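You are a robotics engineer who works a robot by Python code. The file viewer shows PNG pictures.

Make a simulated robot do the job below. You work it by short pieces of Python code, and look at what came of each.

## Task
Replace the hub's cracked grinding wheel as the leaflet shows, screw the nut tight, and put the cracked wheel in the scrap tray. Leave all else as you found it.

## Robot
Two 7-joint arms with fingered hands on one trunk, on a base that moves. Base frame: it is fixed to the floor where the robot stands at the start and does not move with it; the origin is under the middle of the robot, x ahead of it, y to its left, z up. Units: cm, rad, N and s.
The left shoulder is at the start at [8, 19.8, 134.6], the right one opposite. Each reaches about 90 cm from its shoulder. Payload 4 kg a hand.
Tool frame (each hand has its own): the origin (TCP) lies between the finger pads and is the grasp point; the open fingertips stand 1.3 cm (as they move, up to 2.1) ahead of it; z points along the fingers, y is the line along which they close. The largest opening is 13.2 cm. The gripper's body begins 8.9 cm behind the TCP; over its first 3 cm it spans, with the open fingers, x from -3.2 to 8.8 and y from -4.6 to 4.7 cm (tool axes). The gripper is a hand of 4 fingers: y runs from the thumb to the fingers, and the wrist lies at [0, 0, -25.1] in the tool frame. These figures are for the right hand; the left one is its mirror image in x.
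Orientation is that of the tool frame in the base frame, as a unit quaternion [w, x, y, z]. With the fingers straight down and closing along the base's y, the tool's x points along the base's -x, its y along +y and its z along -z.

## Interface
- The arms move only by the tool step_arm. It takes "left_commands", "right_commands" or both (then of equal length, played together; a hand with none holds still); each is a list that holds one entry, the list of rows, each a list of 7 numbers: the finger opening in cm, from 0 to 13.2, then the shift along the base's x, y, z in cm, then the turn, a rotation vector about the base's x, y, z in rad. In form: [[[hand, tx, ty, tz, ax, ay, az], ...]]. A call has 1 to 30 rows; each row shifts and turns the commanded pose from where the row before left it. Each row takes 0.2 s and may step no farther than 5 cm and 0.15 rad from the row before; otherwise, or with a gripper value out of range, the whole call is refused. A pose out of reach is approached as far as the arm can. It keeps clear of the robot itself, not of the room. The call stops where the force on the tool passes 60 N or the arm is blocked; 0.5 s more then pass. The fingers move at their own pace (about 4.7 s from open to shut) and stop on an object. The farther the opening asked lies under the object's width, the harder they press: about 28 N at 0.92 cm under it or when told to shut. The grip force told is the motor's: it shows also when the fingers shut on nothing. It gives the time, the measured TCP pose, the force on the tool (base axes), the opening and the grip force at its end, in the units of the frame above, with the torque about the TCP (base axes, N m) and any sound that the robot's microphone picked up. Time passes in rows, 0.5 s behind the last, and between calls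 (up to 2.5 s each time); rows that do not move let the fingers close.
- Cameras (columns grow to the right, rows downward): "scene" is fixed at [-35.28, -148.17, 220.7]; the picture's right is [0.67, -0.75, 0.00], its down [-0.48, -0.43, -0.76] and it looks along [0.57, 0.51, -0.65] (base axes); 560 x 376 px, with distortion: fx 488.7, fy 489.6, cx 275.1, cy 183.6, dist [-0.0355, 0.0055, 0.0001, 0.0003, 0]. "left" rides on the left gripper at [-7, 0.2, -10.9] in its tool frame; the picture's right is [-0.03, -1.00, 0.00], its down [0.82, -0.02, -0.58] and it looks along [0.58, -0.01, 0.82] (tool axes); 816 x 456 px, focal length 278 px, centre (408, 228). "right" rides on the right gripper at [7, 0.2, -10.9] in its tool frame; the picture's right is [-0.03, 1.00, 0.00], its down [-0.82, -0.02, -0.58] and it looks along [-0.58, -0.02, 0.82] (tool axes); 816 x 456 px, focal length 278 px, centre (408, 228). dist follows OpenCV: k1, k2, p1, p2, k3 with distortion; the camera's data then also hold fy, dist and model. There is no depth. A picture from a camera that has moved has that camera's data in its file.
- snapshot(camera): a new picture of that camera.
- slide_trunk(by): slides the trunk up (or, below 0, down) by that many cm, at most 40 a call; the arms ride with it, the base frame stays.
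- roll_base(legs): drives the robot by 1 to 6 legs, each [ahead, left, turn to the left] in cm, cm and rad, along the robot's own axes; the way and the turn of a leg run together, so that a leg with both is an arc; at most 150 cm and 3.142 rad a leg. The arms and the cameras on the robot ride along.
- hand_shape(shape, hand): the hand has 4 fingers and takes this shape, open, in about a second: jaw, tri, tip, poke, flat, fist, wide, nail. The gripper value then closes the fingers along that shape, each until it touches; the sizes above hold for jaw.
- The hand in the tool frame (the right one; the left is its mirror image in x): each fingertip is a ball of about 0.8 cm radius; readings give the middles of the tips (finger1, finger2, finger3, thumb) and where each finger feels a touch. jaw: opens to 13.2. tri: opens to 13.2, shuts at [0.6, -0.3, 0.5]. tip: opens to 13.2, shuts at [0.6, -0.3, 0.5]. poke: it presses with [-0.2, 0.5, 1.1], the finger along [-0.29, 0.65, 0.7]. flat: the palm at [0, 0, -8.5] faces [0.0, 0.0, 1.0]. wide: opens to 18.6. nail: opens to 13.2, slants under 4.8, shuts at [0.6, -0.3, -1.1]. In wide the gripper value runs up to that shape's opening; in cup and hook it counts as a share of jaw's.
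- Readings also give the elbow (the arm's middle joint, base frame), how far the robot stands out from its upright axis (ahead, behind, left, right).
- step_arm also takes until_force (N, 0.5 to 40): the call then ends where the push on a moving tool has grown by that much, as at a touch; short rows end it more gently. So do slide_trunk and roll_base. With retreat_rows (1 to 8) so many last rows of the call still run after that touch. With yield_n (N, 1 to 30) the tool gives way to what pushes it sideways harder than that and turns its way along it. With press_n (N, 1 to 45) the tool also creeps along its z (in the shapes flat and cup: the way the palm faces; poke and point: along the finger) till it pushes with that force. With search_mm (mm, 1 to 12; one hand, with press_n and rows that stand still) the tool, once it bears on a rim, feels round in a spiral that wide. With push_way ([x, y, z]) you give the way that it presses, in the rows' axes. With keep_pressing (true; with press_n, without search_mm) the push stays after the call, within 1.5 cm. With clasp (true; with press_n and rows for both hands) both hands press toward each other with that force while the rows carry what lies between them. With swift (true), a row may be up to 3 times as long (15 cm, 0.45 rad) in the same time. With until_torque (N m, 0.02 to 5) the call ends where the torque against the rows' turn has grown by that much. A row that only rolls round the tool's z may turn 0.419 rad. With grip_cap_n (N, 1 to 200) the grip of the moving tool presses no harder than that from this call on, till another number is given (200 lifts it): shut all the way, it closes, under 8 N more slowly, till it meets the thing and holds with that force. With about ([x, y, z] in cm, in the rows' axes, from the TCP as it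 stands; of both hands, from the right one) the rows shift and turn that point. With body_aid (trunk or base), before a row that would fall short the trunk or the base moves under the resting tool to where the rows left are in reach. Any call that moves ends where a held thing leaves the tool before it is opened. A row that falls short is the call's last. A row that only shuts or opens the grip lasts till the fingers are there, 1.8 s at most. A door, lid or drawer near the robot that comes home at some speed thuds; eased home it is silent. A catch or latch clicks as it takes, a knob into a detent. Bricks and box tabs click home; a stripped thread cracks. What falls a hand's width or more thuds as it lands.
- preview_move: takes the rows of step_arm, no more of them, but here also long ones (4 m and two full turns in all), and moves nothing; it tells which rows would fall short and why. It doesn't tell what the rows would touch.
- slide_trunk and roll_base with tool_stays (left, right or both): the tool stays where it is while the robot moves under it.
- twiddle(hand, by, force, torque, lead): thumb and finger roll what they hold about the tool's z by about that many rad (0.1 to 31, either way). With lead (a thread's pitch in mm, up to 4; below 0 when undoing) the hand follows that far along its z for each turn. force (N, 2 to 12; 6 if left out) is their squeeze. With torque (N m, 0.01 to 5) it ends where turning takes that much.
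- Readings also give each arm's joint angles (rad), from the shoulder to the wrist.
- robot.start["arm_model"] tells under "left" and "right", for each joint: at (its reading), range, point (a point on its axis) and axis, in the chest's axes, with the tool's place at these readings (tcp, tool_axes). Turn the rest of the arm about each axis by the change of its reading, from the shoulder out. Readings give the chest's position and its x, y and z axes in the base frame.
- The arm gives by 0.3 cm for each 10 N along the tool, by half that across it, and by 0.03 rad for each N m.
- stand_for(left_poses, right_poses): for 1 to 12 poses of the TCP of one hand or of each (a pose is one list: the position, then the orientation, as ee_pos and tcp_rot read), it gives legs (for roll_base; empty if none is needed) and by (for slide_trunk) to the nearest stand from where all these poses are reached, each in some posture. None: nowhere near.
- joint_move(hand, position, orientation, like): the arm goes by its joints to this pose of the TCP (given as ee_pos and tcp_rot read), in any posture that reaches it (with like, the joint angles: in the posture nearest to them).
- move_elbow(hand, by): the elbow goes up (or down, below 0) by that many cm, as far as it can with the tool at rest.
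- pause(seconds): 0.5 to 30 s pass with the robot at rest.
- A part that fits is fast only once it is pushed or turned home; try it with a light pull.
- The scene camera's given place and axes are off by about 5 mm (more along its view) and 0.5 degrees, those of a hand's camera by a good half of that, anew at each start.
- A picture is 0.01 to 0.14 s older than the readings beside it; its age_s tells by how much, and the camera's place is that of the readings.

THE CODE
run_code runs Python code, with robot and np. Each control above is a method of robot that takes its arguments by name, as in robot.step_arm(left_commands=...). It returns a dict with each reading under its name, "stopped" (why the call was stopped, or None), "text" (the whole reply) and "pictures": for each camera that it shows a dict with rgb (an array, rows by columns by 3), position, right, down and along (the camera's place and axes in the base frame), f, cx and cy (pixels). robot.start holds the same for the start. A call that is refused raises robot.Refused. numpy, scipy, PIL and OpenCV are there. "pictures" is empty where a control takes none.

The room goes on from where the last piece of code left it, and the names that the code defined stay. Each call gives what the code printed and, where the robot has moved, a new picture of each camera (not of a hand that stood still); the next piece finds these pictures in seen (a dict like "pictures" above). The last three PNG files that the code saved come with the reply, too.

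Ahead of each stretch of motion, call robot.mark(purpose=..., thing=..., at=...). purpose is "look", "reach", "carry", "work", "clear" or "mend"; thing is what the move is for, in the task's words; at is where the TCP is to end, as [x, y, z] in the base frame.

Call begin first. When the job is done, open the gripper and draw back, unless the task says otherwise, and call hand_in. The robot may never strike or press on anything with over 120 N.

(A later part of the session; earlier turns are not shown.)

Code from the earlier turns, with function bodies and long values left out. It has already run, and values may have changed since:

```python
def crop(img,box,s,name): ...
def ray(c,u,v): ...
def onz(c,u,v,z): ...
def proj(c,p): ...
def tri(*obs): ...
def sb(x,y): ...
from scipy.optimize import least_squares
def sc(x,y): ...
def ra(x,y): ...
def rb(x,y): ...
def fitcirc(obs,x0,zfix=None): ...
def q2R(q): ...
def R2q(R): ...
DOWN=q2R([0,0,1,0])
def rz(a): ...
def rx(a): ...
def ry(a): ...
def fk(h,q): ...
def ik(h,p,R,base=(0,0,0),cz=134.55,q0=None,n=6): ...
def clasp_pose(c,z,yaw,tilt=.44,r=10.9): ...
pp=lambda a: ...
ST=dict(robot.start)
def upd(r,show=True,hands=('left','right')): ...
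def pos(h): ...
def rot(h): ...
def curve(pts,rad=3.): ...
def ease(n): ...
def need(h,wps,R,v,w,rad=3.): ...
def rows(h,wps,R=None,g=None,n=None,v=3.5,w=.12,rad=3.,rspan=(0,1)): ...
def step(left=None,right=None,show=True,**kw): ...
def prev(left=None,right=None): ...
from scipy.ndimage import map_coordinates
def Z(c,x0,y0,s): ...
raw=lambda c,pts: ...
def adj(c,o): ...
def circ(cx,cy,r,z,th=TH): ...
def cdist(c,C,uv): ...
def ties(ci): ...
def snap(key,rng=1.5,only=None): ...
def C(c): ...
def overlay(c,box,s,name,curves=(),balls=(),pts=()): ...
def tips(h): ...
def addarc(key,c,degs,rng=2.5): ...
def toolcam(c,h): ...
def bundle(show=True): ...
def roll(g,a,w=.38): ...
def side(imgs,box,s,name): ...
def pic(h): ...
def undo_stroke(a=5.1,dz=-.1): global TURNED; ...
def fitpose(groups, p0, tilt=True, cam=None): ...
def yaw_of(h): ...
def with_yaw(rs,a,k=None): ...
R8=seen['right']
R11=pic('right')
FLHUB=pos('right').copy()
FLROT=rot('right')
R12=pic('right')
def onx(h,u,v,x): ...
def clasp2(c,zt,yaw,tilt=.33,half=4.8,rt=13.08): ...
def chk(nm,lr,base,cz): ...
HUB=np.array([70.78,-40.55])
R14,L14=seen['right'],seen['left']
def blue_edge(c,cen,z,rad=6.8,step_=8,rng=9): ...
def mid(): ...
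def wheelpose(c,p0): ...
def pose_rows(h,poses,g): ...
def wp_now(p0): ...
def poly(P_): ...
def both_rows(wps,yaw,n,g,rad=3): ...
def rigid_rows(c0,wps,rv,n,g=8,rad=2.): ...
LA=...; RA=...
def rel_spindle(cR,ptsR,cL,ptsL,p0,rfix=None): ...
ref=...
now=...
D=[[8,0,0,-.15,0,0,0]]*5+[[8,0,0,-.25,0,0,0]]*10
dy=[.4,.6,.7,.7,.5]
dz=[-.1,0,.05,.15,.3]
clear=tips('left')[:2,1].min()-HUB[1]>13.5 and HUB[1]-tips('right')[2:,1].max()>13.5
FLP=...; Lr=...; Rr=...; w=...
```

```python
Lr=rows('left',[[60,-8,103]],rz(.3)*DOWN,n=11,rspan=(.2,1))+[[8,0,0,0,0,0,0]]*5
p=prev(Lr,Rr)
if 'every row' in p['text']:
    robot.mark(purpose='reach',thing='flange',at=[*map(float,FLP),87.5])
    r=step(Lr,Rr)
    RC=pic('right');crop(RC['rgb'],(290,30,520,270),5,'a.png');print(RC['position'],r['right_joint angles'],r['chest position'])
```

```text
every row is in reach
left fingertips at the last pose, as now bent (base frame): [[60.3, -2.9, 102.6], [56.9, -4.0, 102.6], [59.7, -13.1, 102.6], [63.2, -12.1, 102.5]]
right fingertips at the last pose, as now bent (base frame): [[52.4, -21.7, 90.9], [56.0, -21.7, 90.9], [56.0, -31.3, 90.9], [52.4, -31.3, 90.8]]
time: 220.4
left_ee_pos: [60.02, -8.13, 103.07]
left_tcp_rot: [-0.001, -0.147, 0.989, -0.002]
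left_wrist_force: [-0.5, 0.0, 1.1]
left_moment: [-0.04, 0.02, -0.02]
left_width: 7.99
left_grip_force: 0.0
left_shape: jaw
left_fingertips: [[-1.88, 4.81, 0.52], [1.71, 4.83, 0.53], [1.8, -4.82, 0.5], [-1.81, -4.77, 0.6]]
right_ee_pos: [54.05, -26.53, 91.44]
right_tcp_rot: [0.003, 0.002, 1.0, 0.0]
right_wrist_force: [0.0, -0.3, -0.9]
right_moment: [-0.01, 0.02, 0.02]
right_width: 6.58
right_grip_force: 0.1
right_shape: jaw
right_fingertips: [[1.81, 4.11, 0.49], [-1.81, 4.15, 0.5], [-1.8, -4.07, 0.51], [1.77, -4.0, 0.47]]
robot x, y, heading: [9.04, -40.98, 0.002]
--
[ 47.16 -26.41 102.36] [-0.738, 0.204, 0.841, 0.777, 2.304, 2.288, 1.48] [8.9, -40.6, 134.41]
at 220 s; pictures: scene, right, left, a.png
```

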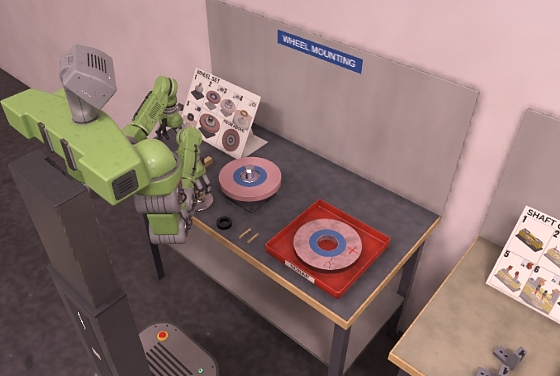

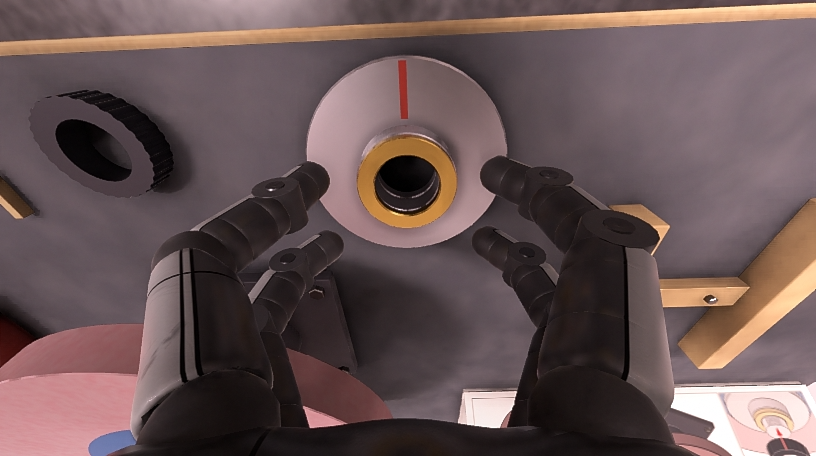

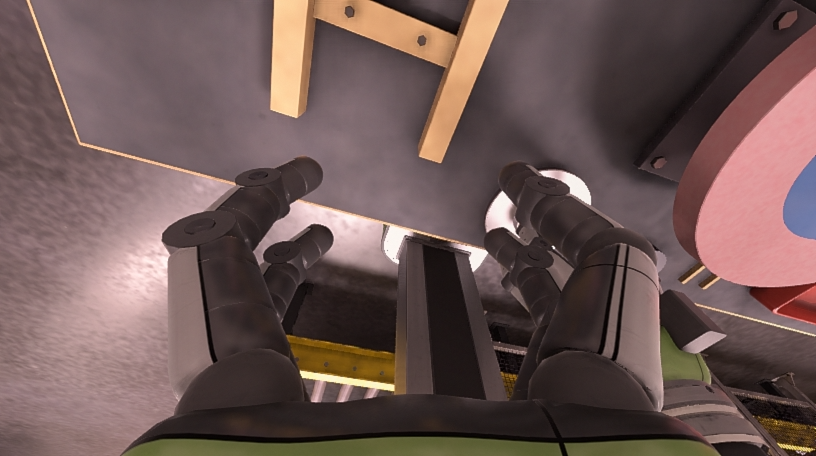

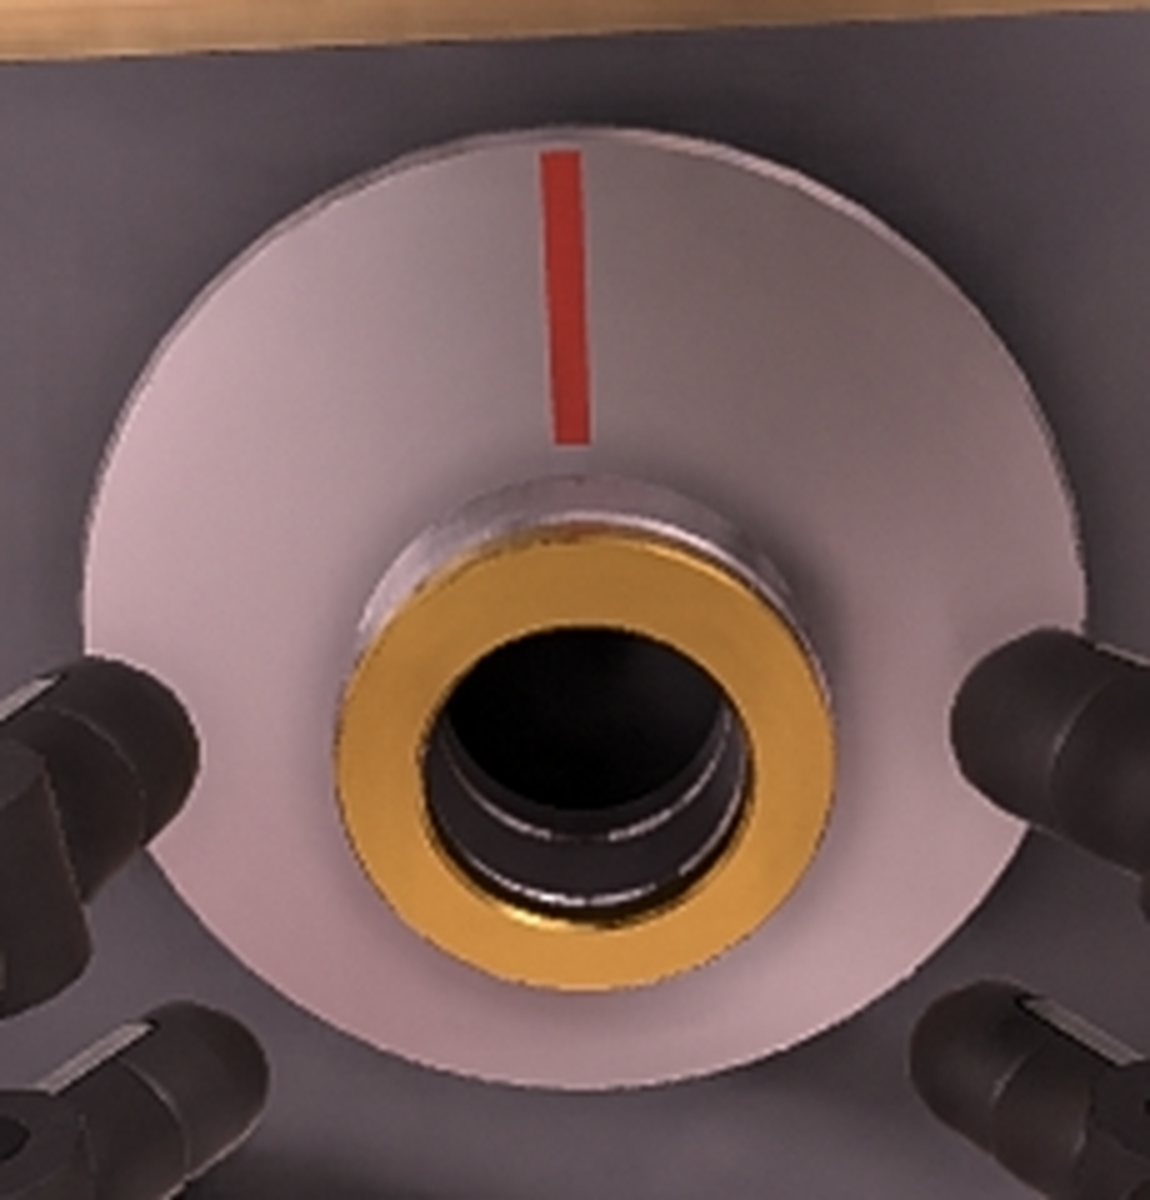

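```python
rc=Z(RC,290,30,5)
fl=fitpose([(6.19,0,rc([(575,125),(350,175),(170,335),(81,590),(800,168),(985,315),(1086,590),(250,975),(585,1091),(920,970)])),(2.74,2.4,rc([(335,760),(837,755),(590,993),(410,920),(770,915)]))],[*FLP,86],False)
print(fl,onz(C(RC),*rc([(560,152)])[0][1:],fl[0][2]),onz(C(RC),*rc([(573,443)])[0][1:],fl[0][2]))
r11=Z(R11,320,120,7)
ref=fitpose([(6.19,0,raw(R11,[(403,59),(278,170),(530,165)])+r11([(600,1174),(200,1088),(1000,1090)])),(2.74,2.4,r11([(143,700),(1047,700),(250,935),(945,935)]))],[*HUB,97],False)
print(ref,R11['position'],FLHUB)
d=(fl[0][:3]-RC['position'])-(ref[0][:3]-R11['position']);print(d,pos('right')+d)
```

```text
(array([ 54.338, -26.518,  85.939,   0.   ,   0.   ]), np.float64(0.67)) [ 48.38623047 -26.57753521  85.939     ] [ 51.19019627 -26.5537866   85.939     ]
(array([ 70.714, -40.453,  96.988,   0.   ,   0.   ]), np.float64(0.77)) [ 63.71 -40.34 109.41] [ 70.76 -40.57  98.54]
[ 0.174  0.005 -3.999] [ 54.224 -26.525  87.441]
at 220 s; pictures: none, as the robot has not moved
```

```python
Rr=rows('right',[pos('right')+d+[0,0,.06]],DOWN,g=5.8,n=5)+[[3.0,0,0,0,0,0,0]]*3
r=step(None,Rr)
RD=pic('right');side([R12['rgb'],RD['rgb']],(320,50,490,295),4.5,'a.png')
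```

```text
time: 223.7
right_ee_pos: [54.34, -26.5, 87.49]
right_tcp_rot: [-0.003, -0.001, 1.0, 0.0]
right_wrist_force: [0.2, -0.5, -2.9]
right_mean force: [0.04, -0.97, -0.22]
right_moment: [-0.03, -0.01, 0.12]
right_width: 4.3
right_grip_force: 28.0
right_shape: jaw
right_fingertips: [[1.84, 2.87, 0.37], [-1.81, 2.76, 0.41], [-1.76, -2.81, 0.45], [1.91, -2.77, 0.43]]
right_touch: [[1.63, 2.42, 0.47], [-1.58, 2.4, 0.35], [-1.59, -2.38, 0.42], [1.73, -2.37, 0.4]]
robot x, y, heading: [9.04, -40.98, 0.002]
--
at 224 s; pictures: scene, right, a.png
```

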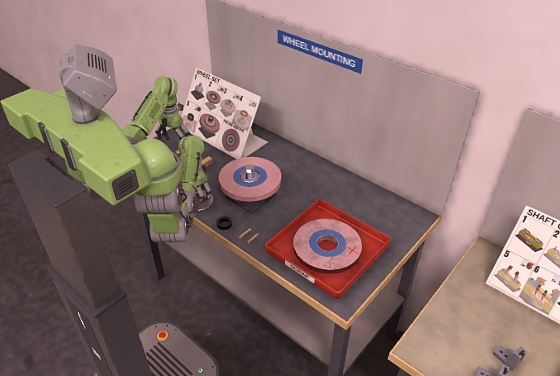

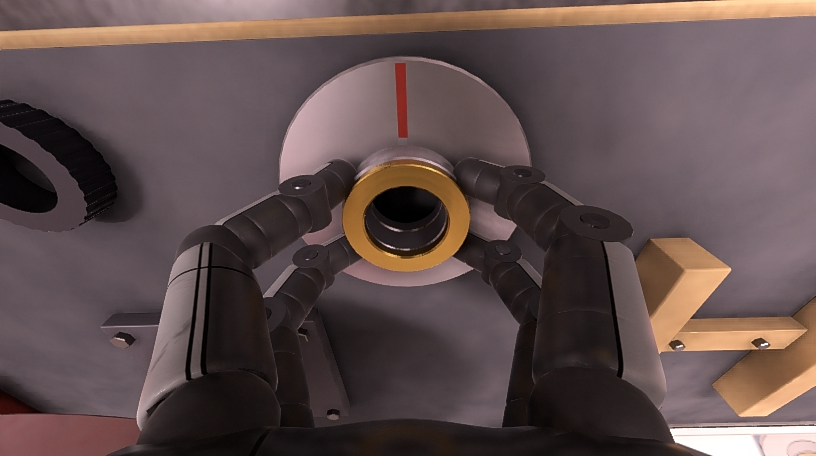

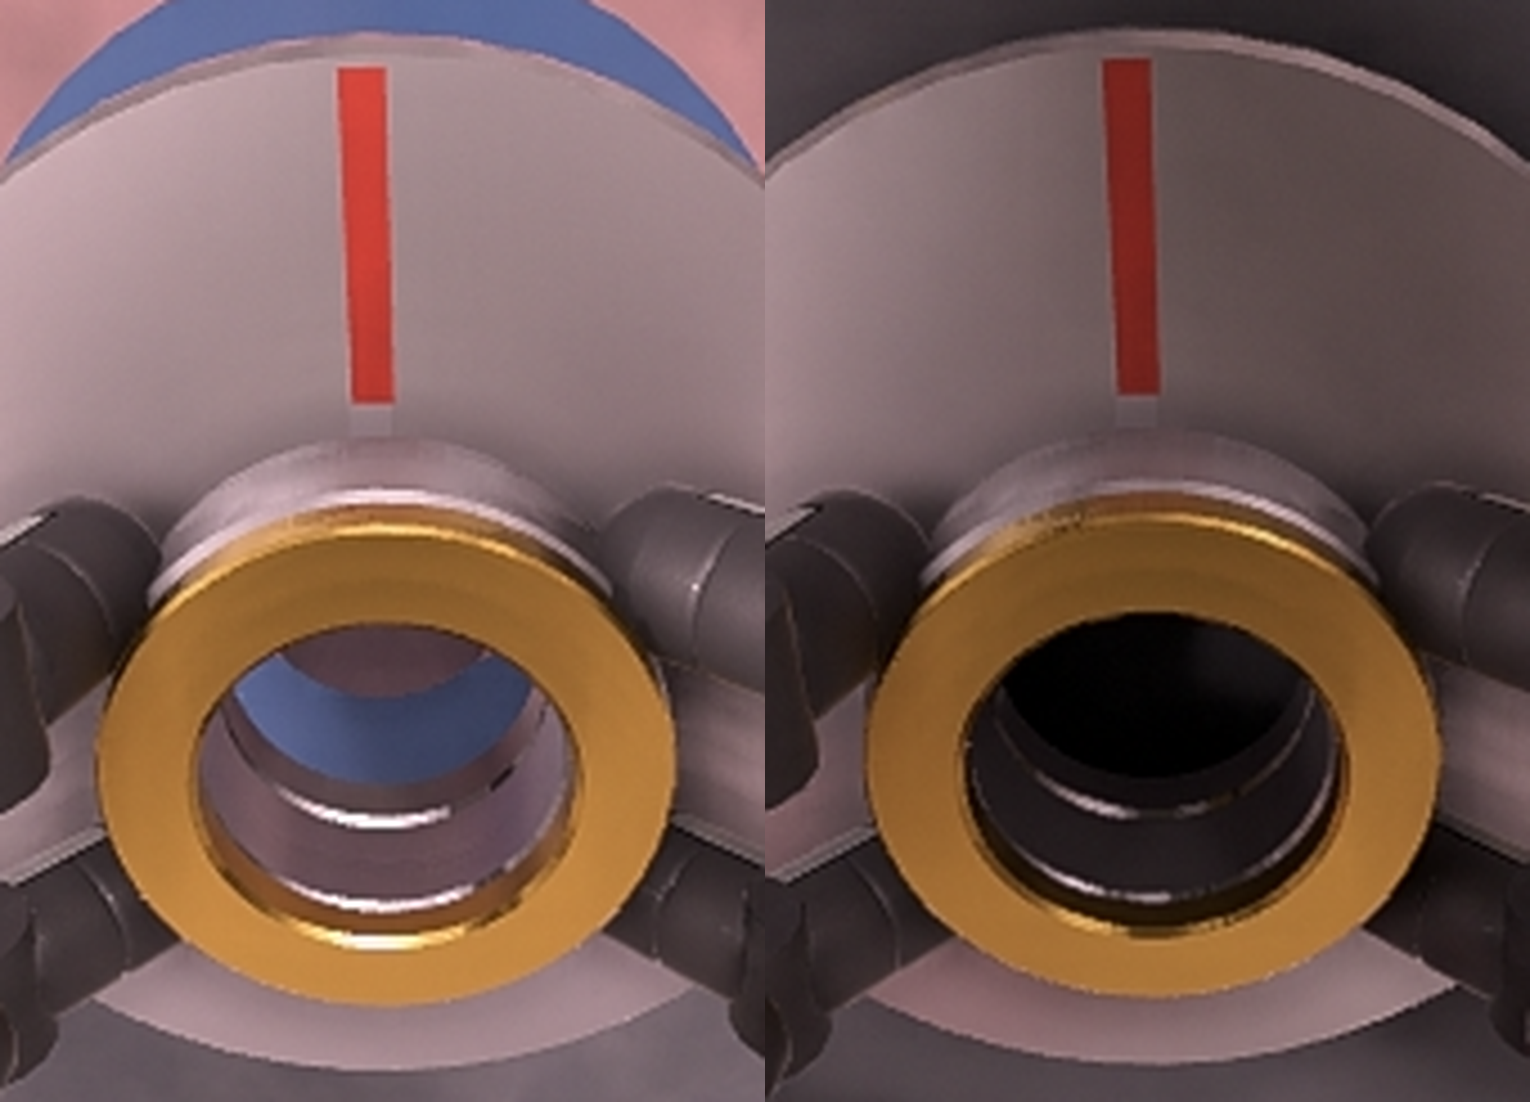

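```python
robot.mark(purpose='carry',thing='flange',at=[70.82,-40.56,98.55])
Rr=rows('right',[[54.2,-26.4,105.8],[70.85,-40.56,105.8],[70.85,-40.56,104.2]],FLROT,rad=5,v=2.3)
p=prev(None,Rr)
if 'every row' in p['text']:
    r=step(None,Rr);print(r['right_joint angles'],r['chest position'])
    RE=pic('right');side([R12['rgb'],RE['rgb']],(320,30,490,295),4.5,'a.png')
```

```text
every row is in reach
right fingertips at the last pose, as now bent (base frame): [[69.0, -37.8, 103.9], [72.6, -37.9, 103.9], [72.6, -43.4, 103.8], [68.9, -43.4, 103.8]]
time: 229.1
right_ee_pos: [70.87, -40.59, 104.31]
right_tcp_rot: [0.001, -0.005, 1.0, -0.001]
right_wrist_force: [0.0, 0.1, -9.9]
right_moment: [0.02, 0.01, 0.03]
right_width: 4.31
right_grip_force: 28.3
right_shape: jaw
right_fingertips: [[1.84, 2.87, 0.37], [-1.78, 2.8, 0.41], [-1.76, -2.81, 0.45], [1.91, -2.77, 0.43]]
right_touch: [[1.62, 2.32, 0.39], [-1.63, 2.39, 0.4], [-1.63, -2.46, 0.38], [1.59, -2.44, 0.37]]
robot x, y, heading: [9.04, -40.98, 0.002]
--
[-0.354, 0.649, 0.806, 0.461, 2.182, 2.466, 0.96] [9.11, -40.66, 134.44]
at 229 s; pictures: scene, right, a.png
```

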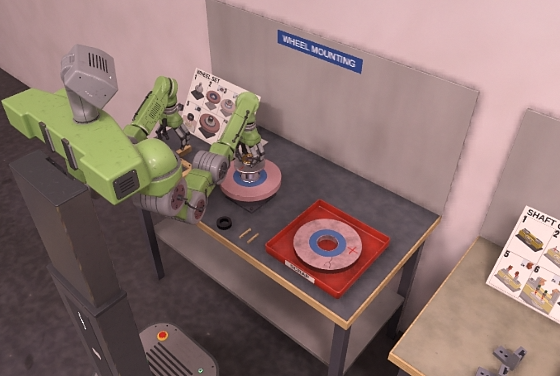

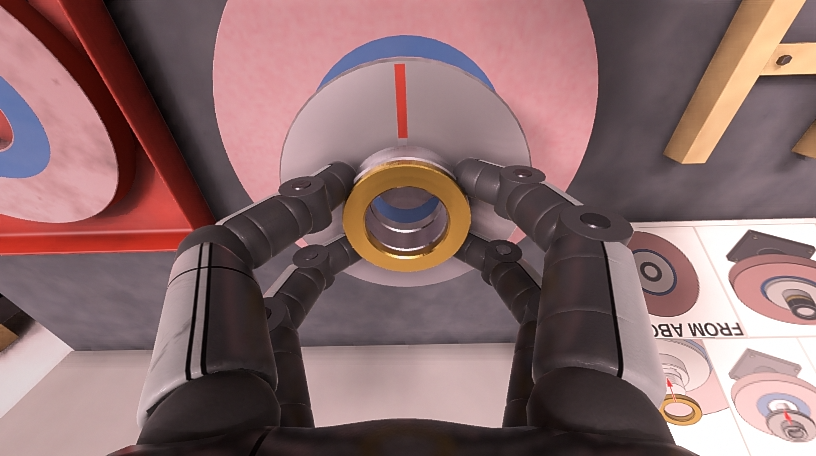

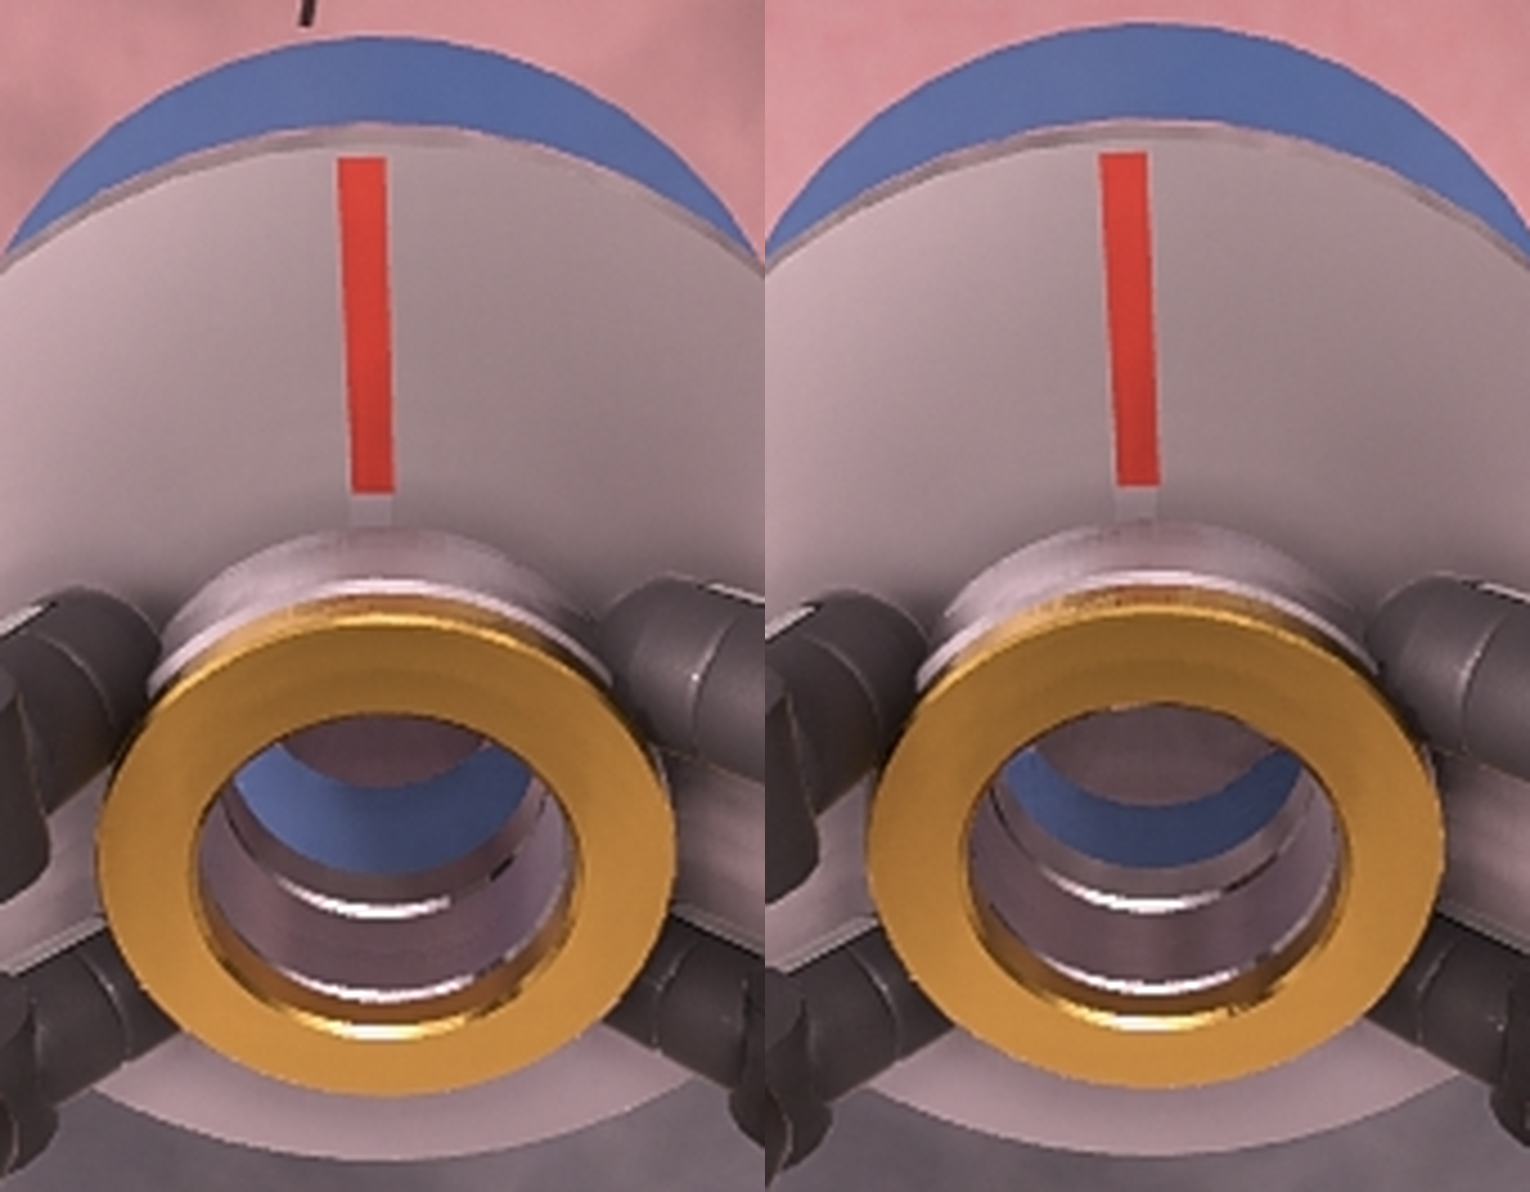

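```python
def rim_edge(c,cen,z,degs,rng=10):
    a=C(c);im=c['rgb'].astype(float);f=im[...,0];out=[]
    for t in np.radians(degs):
        p0,p1,p2=proj(a,[[cen[0]+r_*np.cos(t_),cen[1]+r_*np.sin(t_),z] for r_,t_ in ((12.5,t),(12.6,t),(12.5,t+.01))])
        tg=p2-p0;n=np.array([-tg[1],tg[0]]);n/=np.linalg.norm(n);n*=np.sign(n@(p1-p0))
        if not(rng<p0[0]<816-rng and rng<p0[1]<456-rng): continue
        s=np.arange(-rng,rng,.25);pr=map_coordinates(f,[p0[1]+s*n[1],p0[0]+s*n[0]],order=1);g=pr[:-8]-pr[8:]
        if g.max()<40: continue
        w_=np.clip(g-.8*g.max(),0,None);q=p0+n*(s[4:-4]*w_).sum()/w_.sum();out.append((c,q[0],q[1]))
    return out
def hubfit(c,sp):
    e=[o for o in blue_edge(c,HUB,96.17,step_=4) if o[2]<70];rm=[o for o in rim_edge(c,HUB,96.12,np.arange(0,360,4.)) if o[2]<175]
    return fitpose([(6.785,0,e),(12.49,-.05,rm),(1.748,4.458,sp*3)],[*HUB,96.17],False),len(e),len(rm)
z12=Z(R12,320,30,4.5);zE=lambda pts:Z(RE,320,30,4.5)([(x-765,y) for x,y in pts])
h12=hubfit(R12,z12([(280,748),(385,787),(487,748)]));hE=hubfit(RE,zE([(1040,757),(1155,806),(1270,757)]))
f12=fitpose([(6.19,0,z12([(375,123),(20,243),(745,243),(385,1161),(120,1103),(660,1100)]))],[*HUB,103],False)
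fE=fitpose([(6.19,0,zE([(1142,120),(785,243),(1510,238),(1152,1157),(885,1098),(1425,1098)]))],[*HUB,103],False)
print(h12,f12,'\n',hE,fE);print(h12[0][0]-f12[0],hE[0][0]-fE[0]);print(yaw_of('right'),(rot('right')*FLROT.inv()).as_rotvec(),R12['right'],RE['right'],R11['right'])
```

```text
((array([ 70.753, -40.612,  96.354,   0.   ,   0.   ]), np.float64(0.4)), 20, 24) (array([ 70.692, -40.504, 103.666,   0.   ,   0.   ]), np.float64(0.24)) 
 ((array([ 70.817, -40.505,  96.246,   0.   ,   0.   ]), np.float64(0.48)), 21, 23) (array([ 70.838, -40.457, 102.872,   0.   ,   0.   ]), np.float64(0.28))
[ 0.061 -0.108 -7.312  0.     0.   ] [-0.021 -0.048 -6.626  0.     0.   ]
0.010001916517882898 [-0.00397191 -0.00601787  0.00200196] [ 0.0203  0.9998 -0.001 ] [ 0.0161  0.9999 -0.002 ] [ 0.0184  0.9998 -0.0002]
at 229 s; pictures: none, as the robot has not moved
```

```python
Rr=[[3.0,-.04,0,-.4,.002,.003,-.002],[3.0,0,0,-.4,0,0,0]]+[[3.0,0,0,-.2,0,0,0]]*27
r=step(None,Rr,until_force=7)
RF=pic('right');side([R11['rgb'],RF['rgb']],(320,30,490,295),4.5,'a.png')
```

```text
time: 235.6
right_ee_pos: [70.85, -40.54, 98.5]
right_tcp_rot: [-0.003, -0.004, 1.0, 0.001]
right_wrist_force: [2.4, -1.1, -8.2]
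right_moment: [-0.01, -0.03, -0.02]
right_width: 4.31
right_grip_force: 28.0
right_shape: jaw
right_fingertips: [[1.84, 2.87, 0.37], [-1.83, 2.8, 0.48], [-1.76, -2.81, 0.45], [1.81, -2.85, 0.45]]
right_touch: [[1.57, 2.37, 0.47], [-1.63, 2.33, 0.54], [-1.61, -2.43, 0.32], [1.61, -2.44, 0.37]]
robot x, y, heading: [9.04, -40.98, 0.002]
stopped in row 29 (right hand): the force on the tool changed by as much as was asked; the commanded pose now lies on the row's line, as far along as the tool got
--
at 236 s; pictures: scene, right, a.png
```

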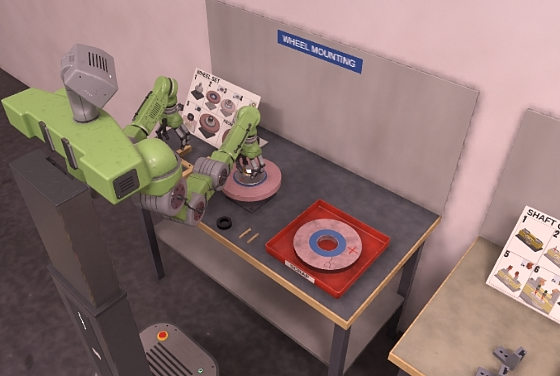

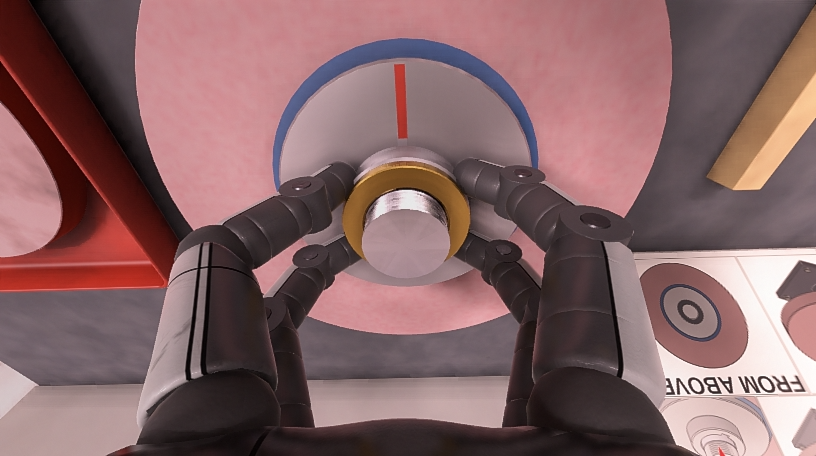

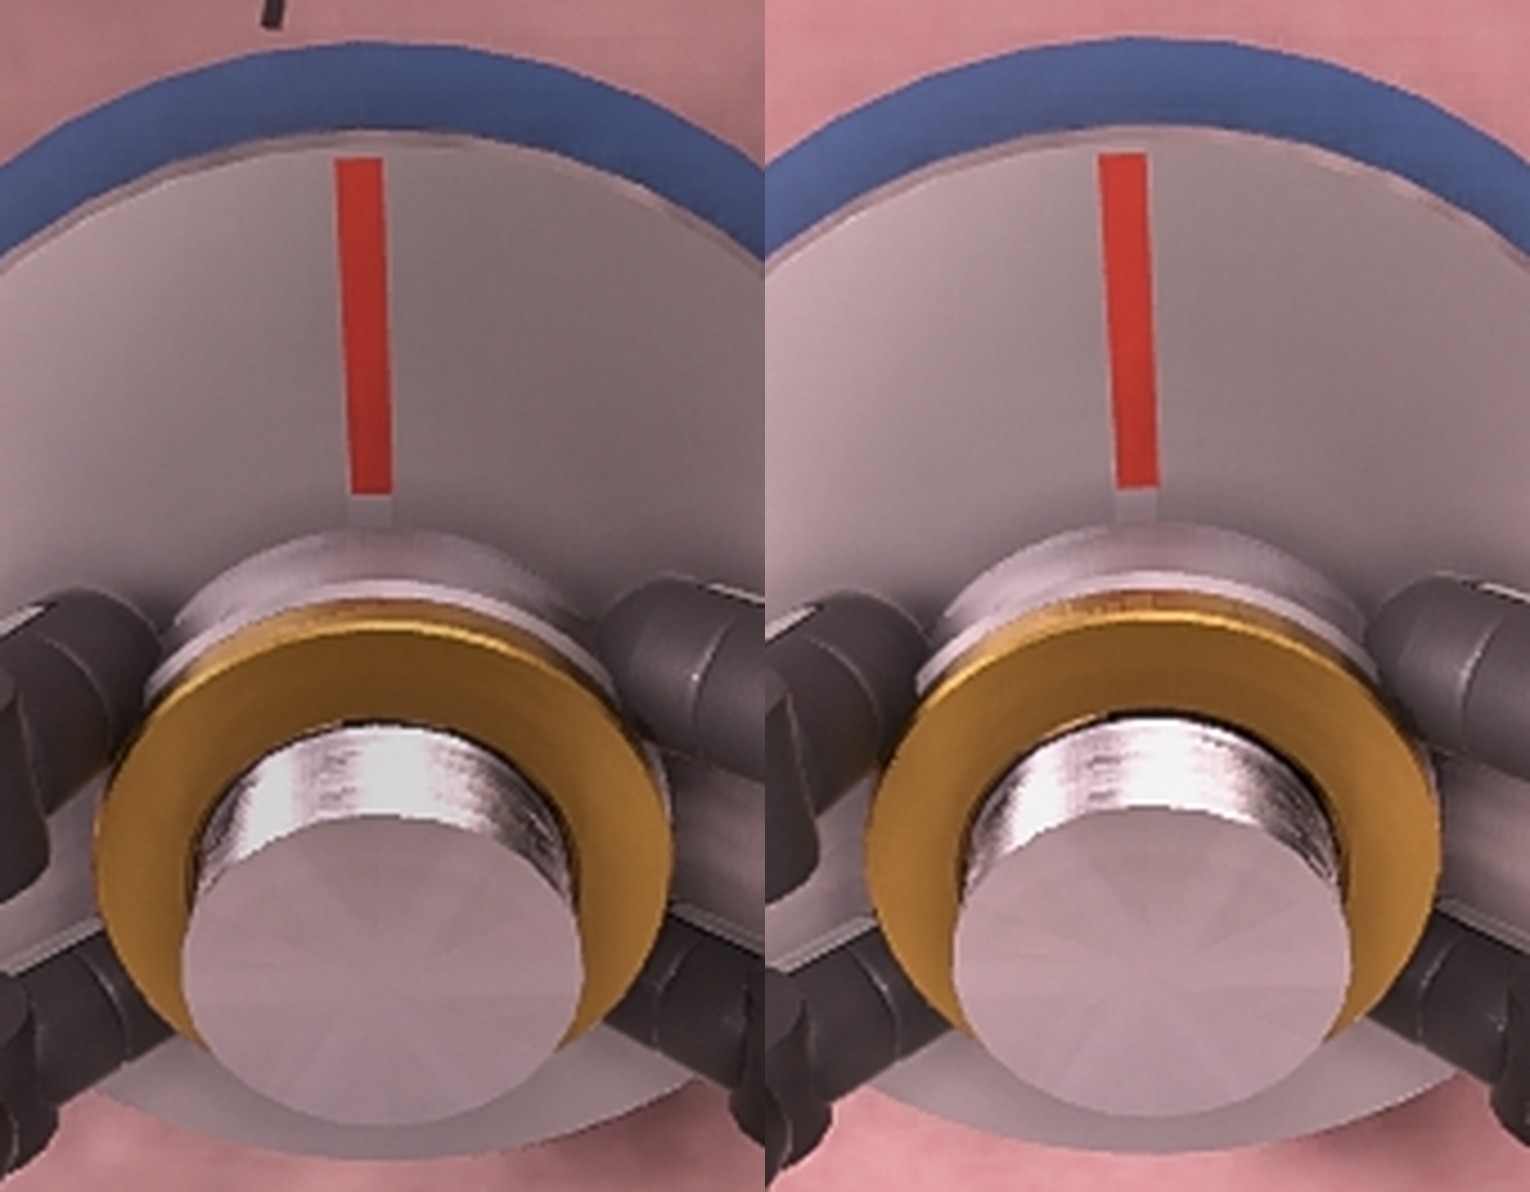

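```python
robot.mark(purpose='work',thing='flange',at=[70.85,-40.55,98.4])
r=step(None,[[3.0,0,0,-.25,0,0,0]]*2,show=False);print(r['right_ee_pos'],r['right_wrist_force'])
robot.mark(purpose='clear',thing='flange',at=[70.85,-40.55,99])
r=step(None,[[3.0,0,0,.3,0,0,0],[6.6,0,0,0,0,0,0],[6.6,0,0,.5,0,0,0]],show=False);print(r['right_ee_pos'],r['right_wrist_force'],r['right_width'],r['stopped'])
robot.mark(purpose='reach',thing='nut',at=[52.05,-43.92,86.6])
Rr=rows('right',[[70.8,-40.55,105.5],[51.9,-43.92,104],[52.05,-43.92,90.3]],DOWN,g=6.6,rad=4,v=3)
p=prev(None,Rr)
if 'every row' in p['text']:
    r=step(None,Rr)
    RG=pic('right');crop((np.clip(RG['rgb']*1.8,0,255)).astype(np.uint8),(320,100,490,270),7,'a.png');print(RG['position'],r['right_joint angles'])
```

```text
[70.85, -40.54, 98.47] [2.0, -1.3, -1.1]
[70.79, -40.67, 98.93] [0.0, 0.0, 0.5] 6.57 None
every row is in reach
right fingertips at the last pose, as now bent (base frame): [[50.2, -39.8, 89.7], [53.8, -39.7, 89.7], [53.8, -47.9, 89.7], [50.1, -47.9, 89.7]]
time: 242.7
right_ee_pos: [52.05, -43.83, 90.17]
right_tcp_rot: [0.002, 0.003, 1.0, -0.002]
right_wrist_force: [-0.7, -0.6, 1.2]
right_moment: [0.01, 0.04, 0.0]
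right_width: 6.57
right_grip_force: 0.1
right_shape: jaw
right_fingertips: [[1.81, 4.01, 0.49], [-1.81, 4.15, 0.53], [-1.82, -4.12, 0.48], [2.01, -4.04, 0.52]]
robot x, y, heading: [9.04, -40.98, 0.002]
--
[ 45.02 -43.55 101.12] [-0.445, -0.353, 1.143, 1.098, 2.218, 2.41, 1.105]
at 243 s; pictures: scene, right, a.png
```

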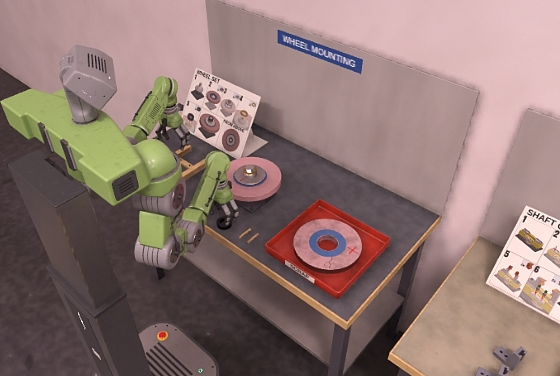

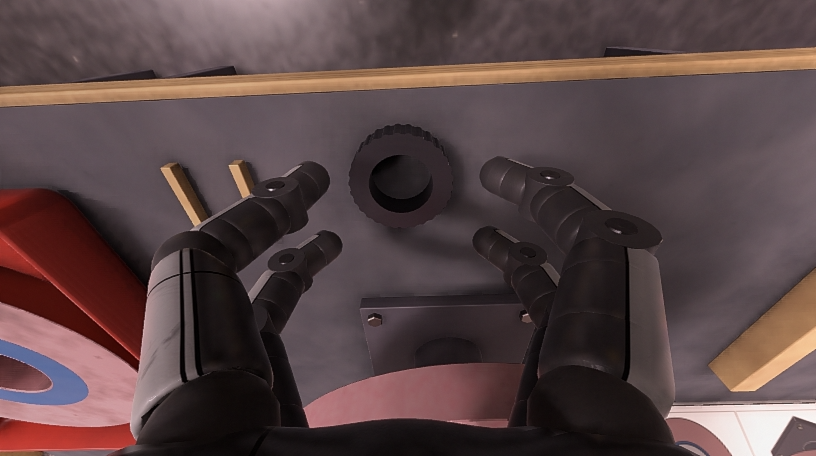

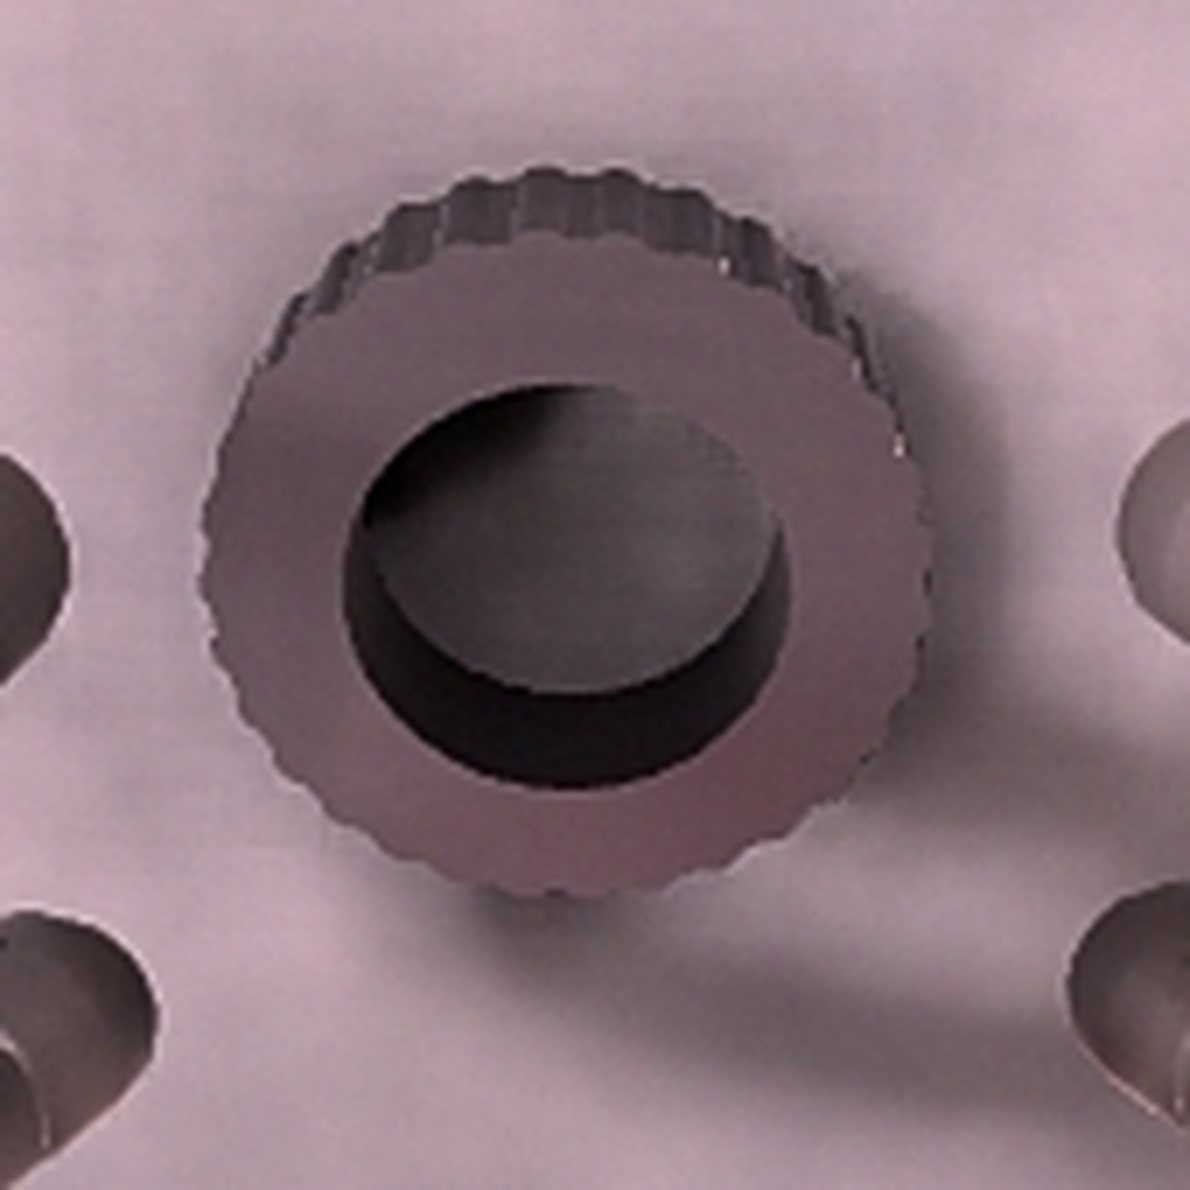

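```python
rg=Z(RG,320,100,7)
nf=fitpose([(2.9,0,rg([(570,233),(200,570),(934,570),(565,895),(300,783),(835,795)])),(1.81,0,rg([(565,384),(342,590),(792,585),(570,791),(410,730),(725,730)]))],[52,-44,86.7],False)
class_=Z(R8,320,110,7)
r8=fitpose([(2.9,0,class_([(590,355),(142,735),(1060,735),(600,1122),(255,1005),(950,1000)])),(1.81,0,class_([(600,538),(315,770),(885,770),(600,1007)]))],[52,-44,86.7],False)
d=(nf[0][:3]-RG['position'])-(r8[0][:3]-R8['position']);print(nf,r8,d,pos('right')+d)
tgt=np.array([nf[0][0],nf[0][1],86.55]);tgt[:2]=(tgt[:2]+(pos('right')+d)[:2])/2;print(tgt)
Rr=rows('right',[tgt+[0,0,.3]],DOWN,g=5.8,n=4)+[[5.8,0,0,-.15,0,0,0]]*2
r=step(None,Rr,until_force=3)
r=step(None,[[3.4,0,0,0,0,0,0]]*2)
RH=pic('right');side([R8['rgb'],RH['rgb']],(320,110,490,280),4.5,'a.png')
```

```text
(array([ 52.094, -44.038,  86.878,   0.   ,   0.   ]), np.float64(0.29)) (array([ 52.103, -44.023,  86.998,   0.   ,   0.   ]), np.float64(0.47)) [ 0.171 -0.395 -3.82 ] [ 52.221 -44.225  86.35 ]
[ 52.1575 -44.1315  86.55  ]
time: 244.7
right_ee_pos: [52.24, -44.16, 86.57]
right_tcp_rot: [-0.003, -0.001, 1.0, 0.002]
right_wrist_force: [0.4, 0.5, 0.8]
right_moment: [0.02, 0.0, -0.01]
right_width: 5.73
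right_grip_force: 0.1
right_shape: jaw
right_fingertips: [[1.76, 3.69, 0.52], [-1.86, 3.67, 0.4], [-1.8, -3.65, 0.47], [1.87, -3.67, 0.51]]
robot x, y, heading: [9.04, -40.98, 0.002]
--
time: 245.8
right_ee_pos: [52.23, -44.18, 86.52]
right_tcp_rot: [-0.003, -0.001, 1.0, 0.002]
right_wrist_force: [-1.5, -0.1, -0.1]
right_mean force: [0.01, -0.15, -0.22]
right_moment: [-0.01, 0.0, -0.01]
right_width: 4.22
right_grip_force: 25.5
right_shape: jaw
right_fingertips: [[1.78, 2.87, 0.46], [-1.76, 2.85, 0.44], [-1.81, -2.65, 0.41], [1.96, -2.83, 0.47]]
right_touch: [[1.6, 2.49, 0.49], [-1.59, 2.39, 0.45], [-1.63, -2.36, 0.37], [1.64, -2.44, 0.52]]
robot x, y, heading: [9.04, -40.98, 0.002]
--
at 246 s; pictures: scene, right, a.png
```

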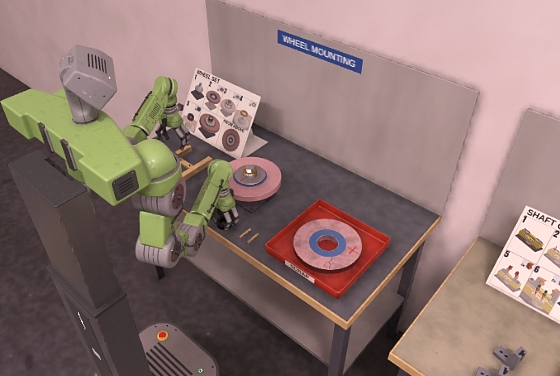

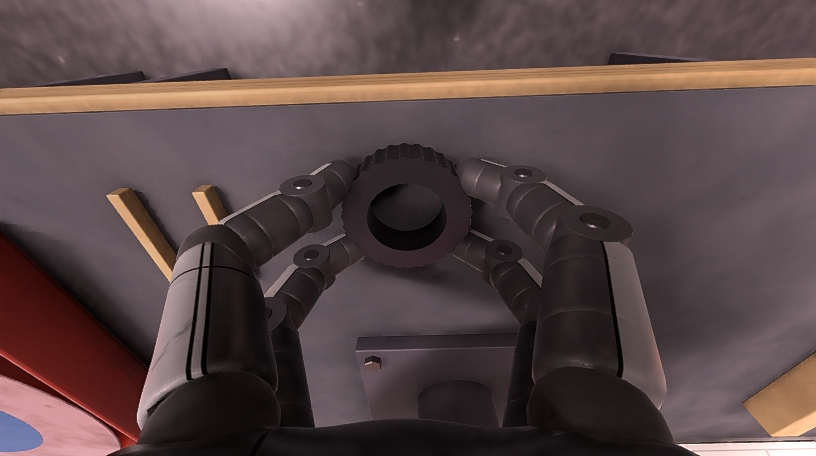

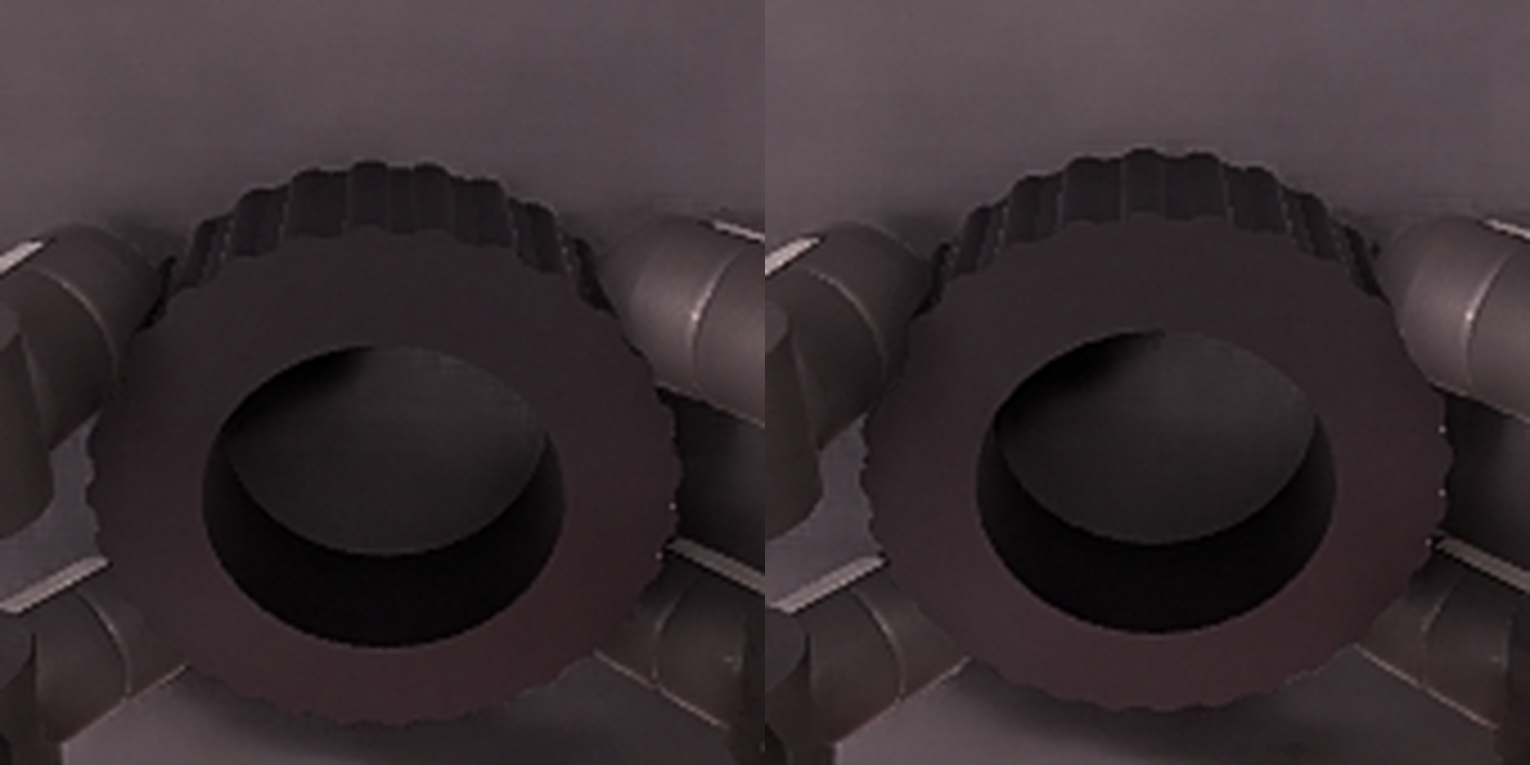

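```python
robot.mark(purpose='carry',thing='nut',at=[70.85,-40.55,101.5])
p0=pos('right');up=[.8,2,3,3.2,2.5]
ST['right_ee_pos']=list(p0+[0,0,sum(up)])
R2_=rows('right',[[p0[0]+.5,p0[1],104.5],[70.8,-40.55,104.2],[70.8,-40.55,102.9]],None,n=25,rad=4)
ST['right_ee_pos']=list(p0)
Rr=[[3.4,0,0,u,0,0,0] for u in up]+with_yaw(R2_,3.55)
print(np.abs(np.array(Rr)).max(0));p=prev(None,Rr)
if 'every row' in p['text']:
    r=step(None,Rr);print(r['right_joint angles'])
    RI=pic('right');crop(RI['rgb'],(320,110,490,280),7,'a.png')
```

```text
[3.4        1.10687909 0.2223559  3.2        0.         0.
 0.14669421]
every row is in reach
right fingertips at the last pose, as now bent (base frame): [[73.6, -42.5, 102.5], [70.2, -43.8, 102.5], [68.0, -38.7, 102.5], [71.4, -37.2, 102.4]]
time: 252.3
right_ee_pos: [70.83, -40.53, 102.95]
right_tcp_rot: [0.0, 0.98, 0.201, -0.001]
right_wrist_force: [0.0, 0.2, -1.7]
right_moment: [0.01, -0.01, -0.01]
right_width: 4.22
right_grip_force: 25.6
right_shape: jaw
right_fingertips: [[1.78, 2.87, 0.46], [-1.76, 2.85, 0.44], [-1.81, -2.87, 0.41], [1.96, -2.83, 0.47]]
right_touch: [[1.58, 2.46, 0.45], [-1.56, 2.39, 0.49], [-1.59, -2.42, 0.35], [1.71, -2.43, 0.5]]
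robot x, y, heading: [9.04, -40.98, 0.002]
--
[-0.354, 0.654, 0.983, 0.138, 2.349, 2.22, -2.412]
at 252 s; pictures: scene, right, a.png
```

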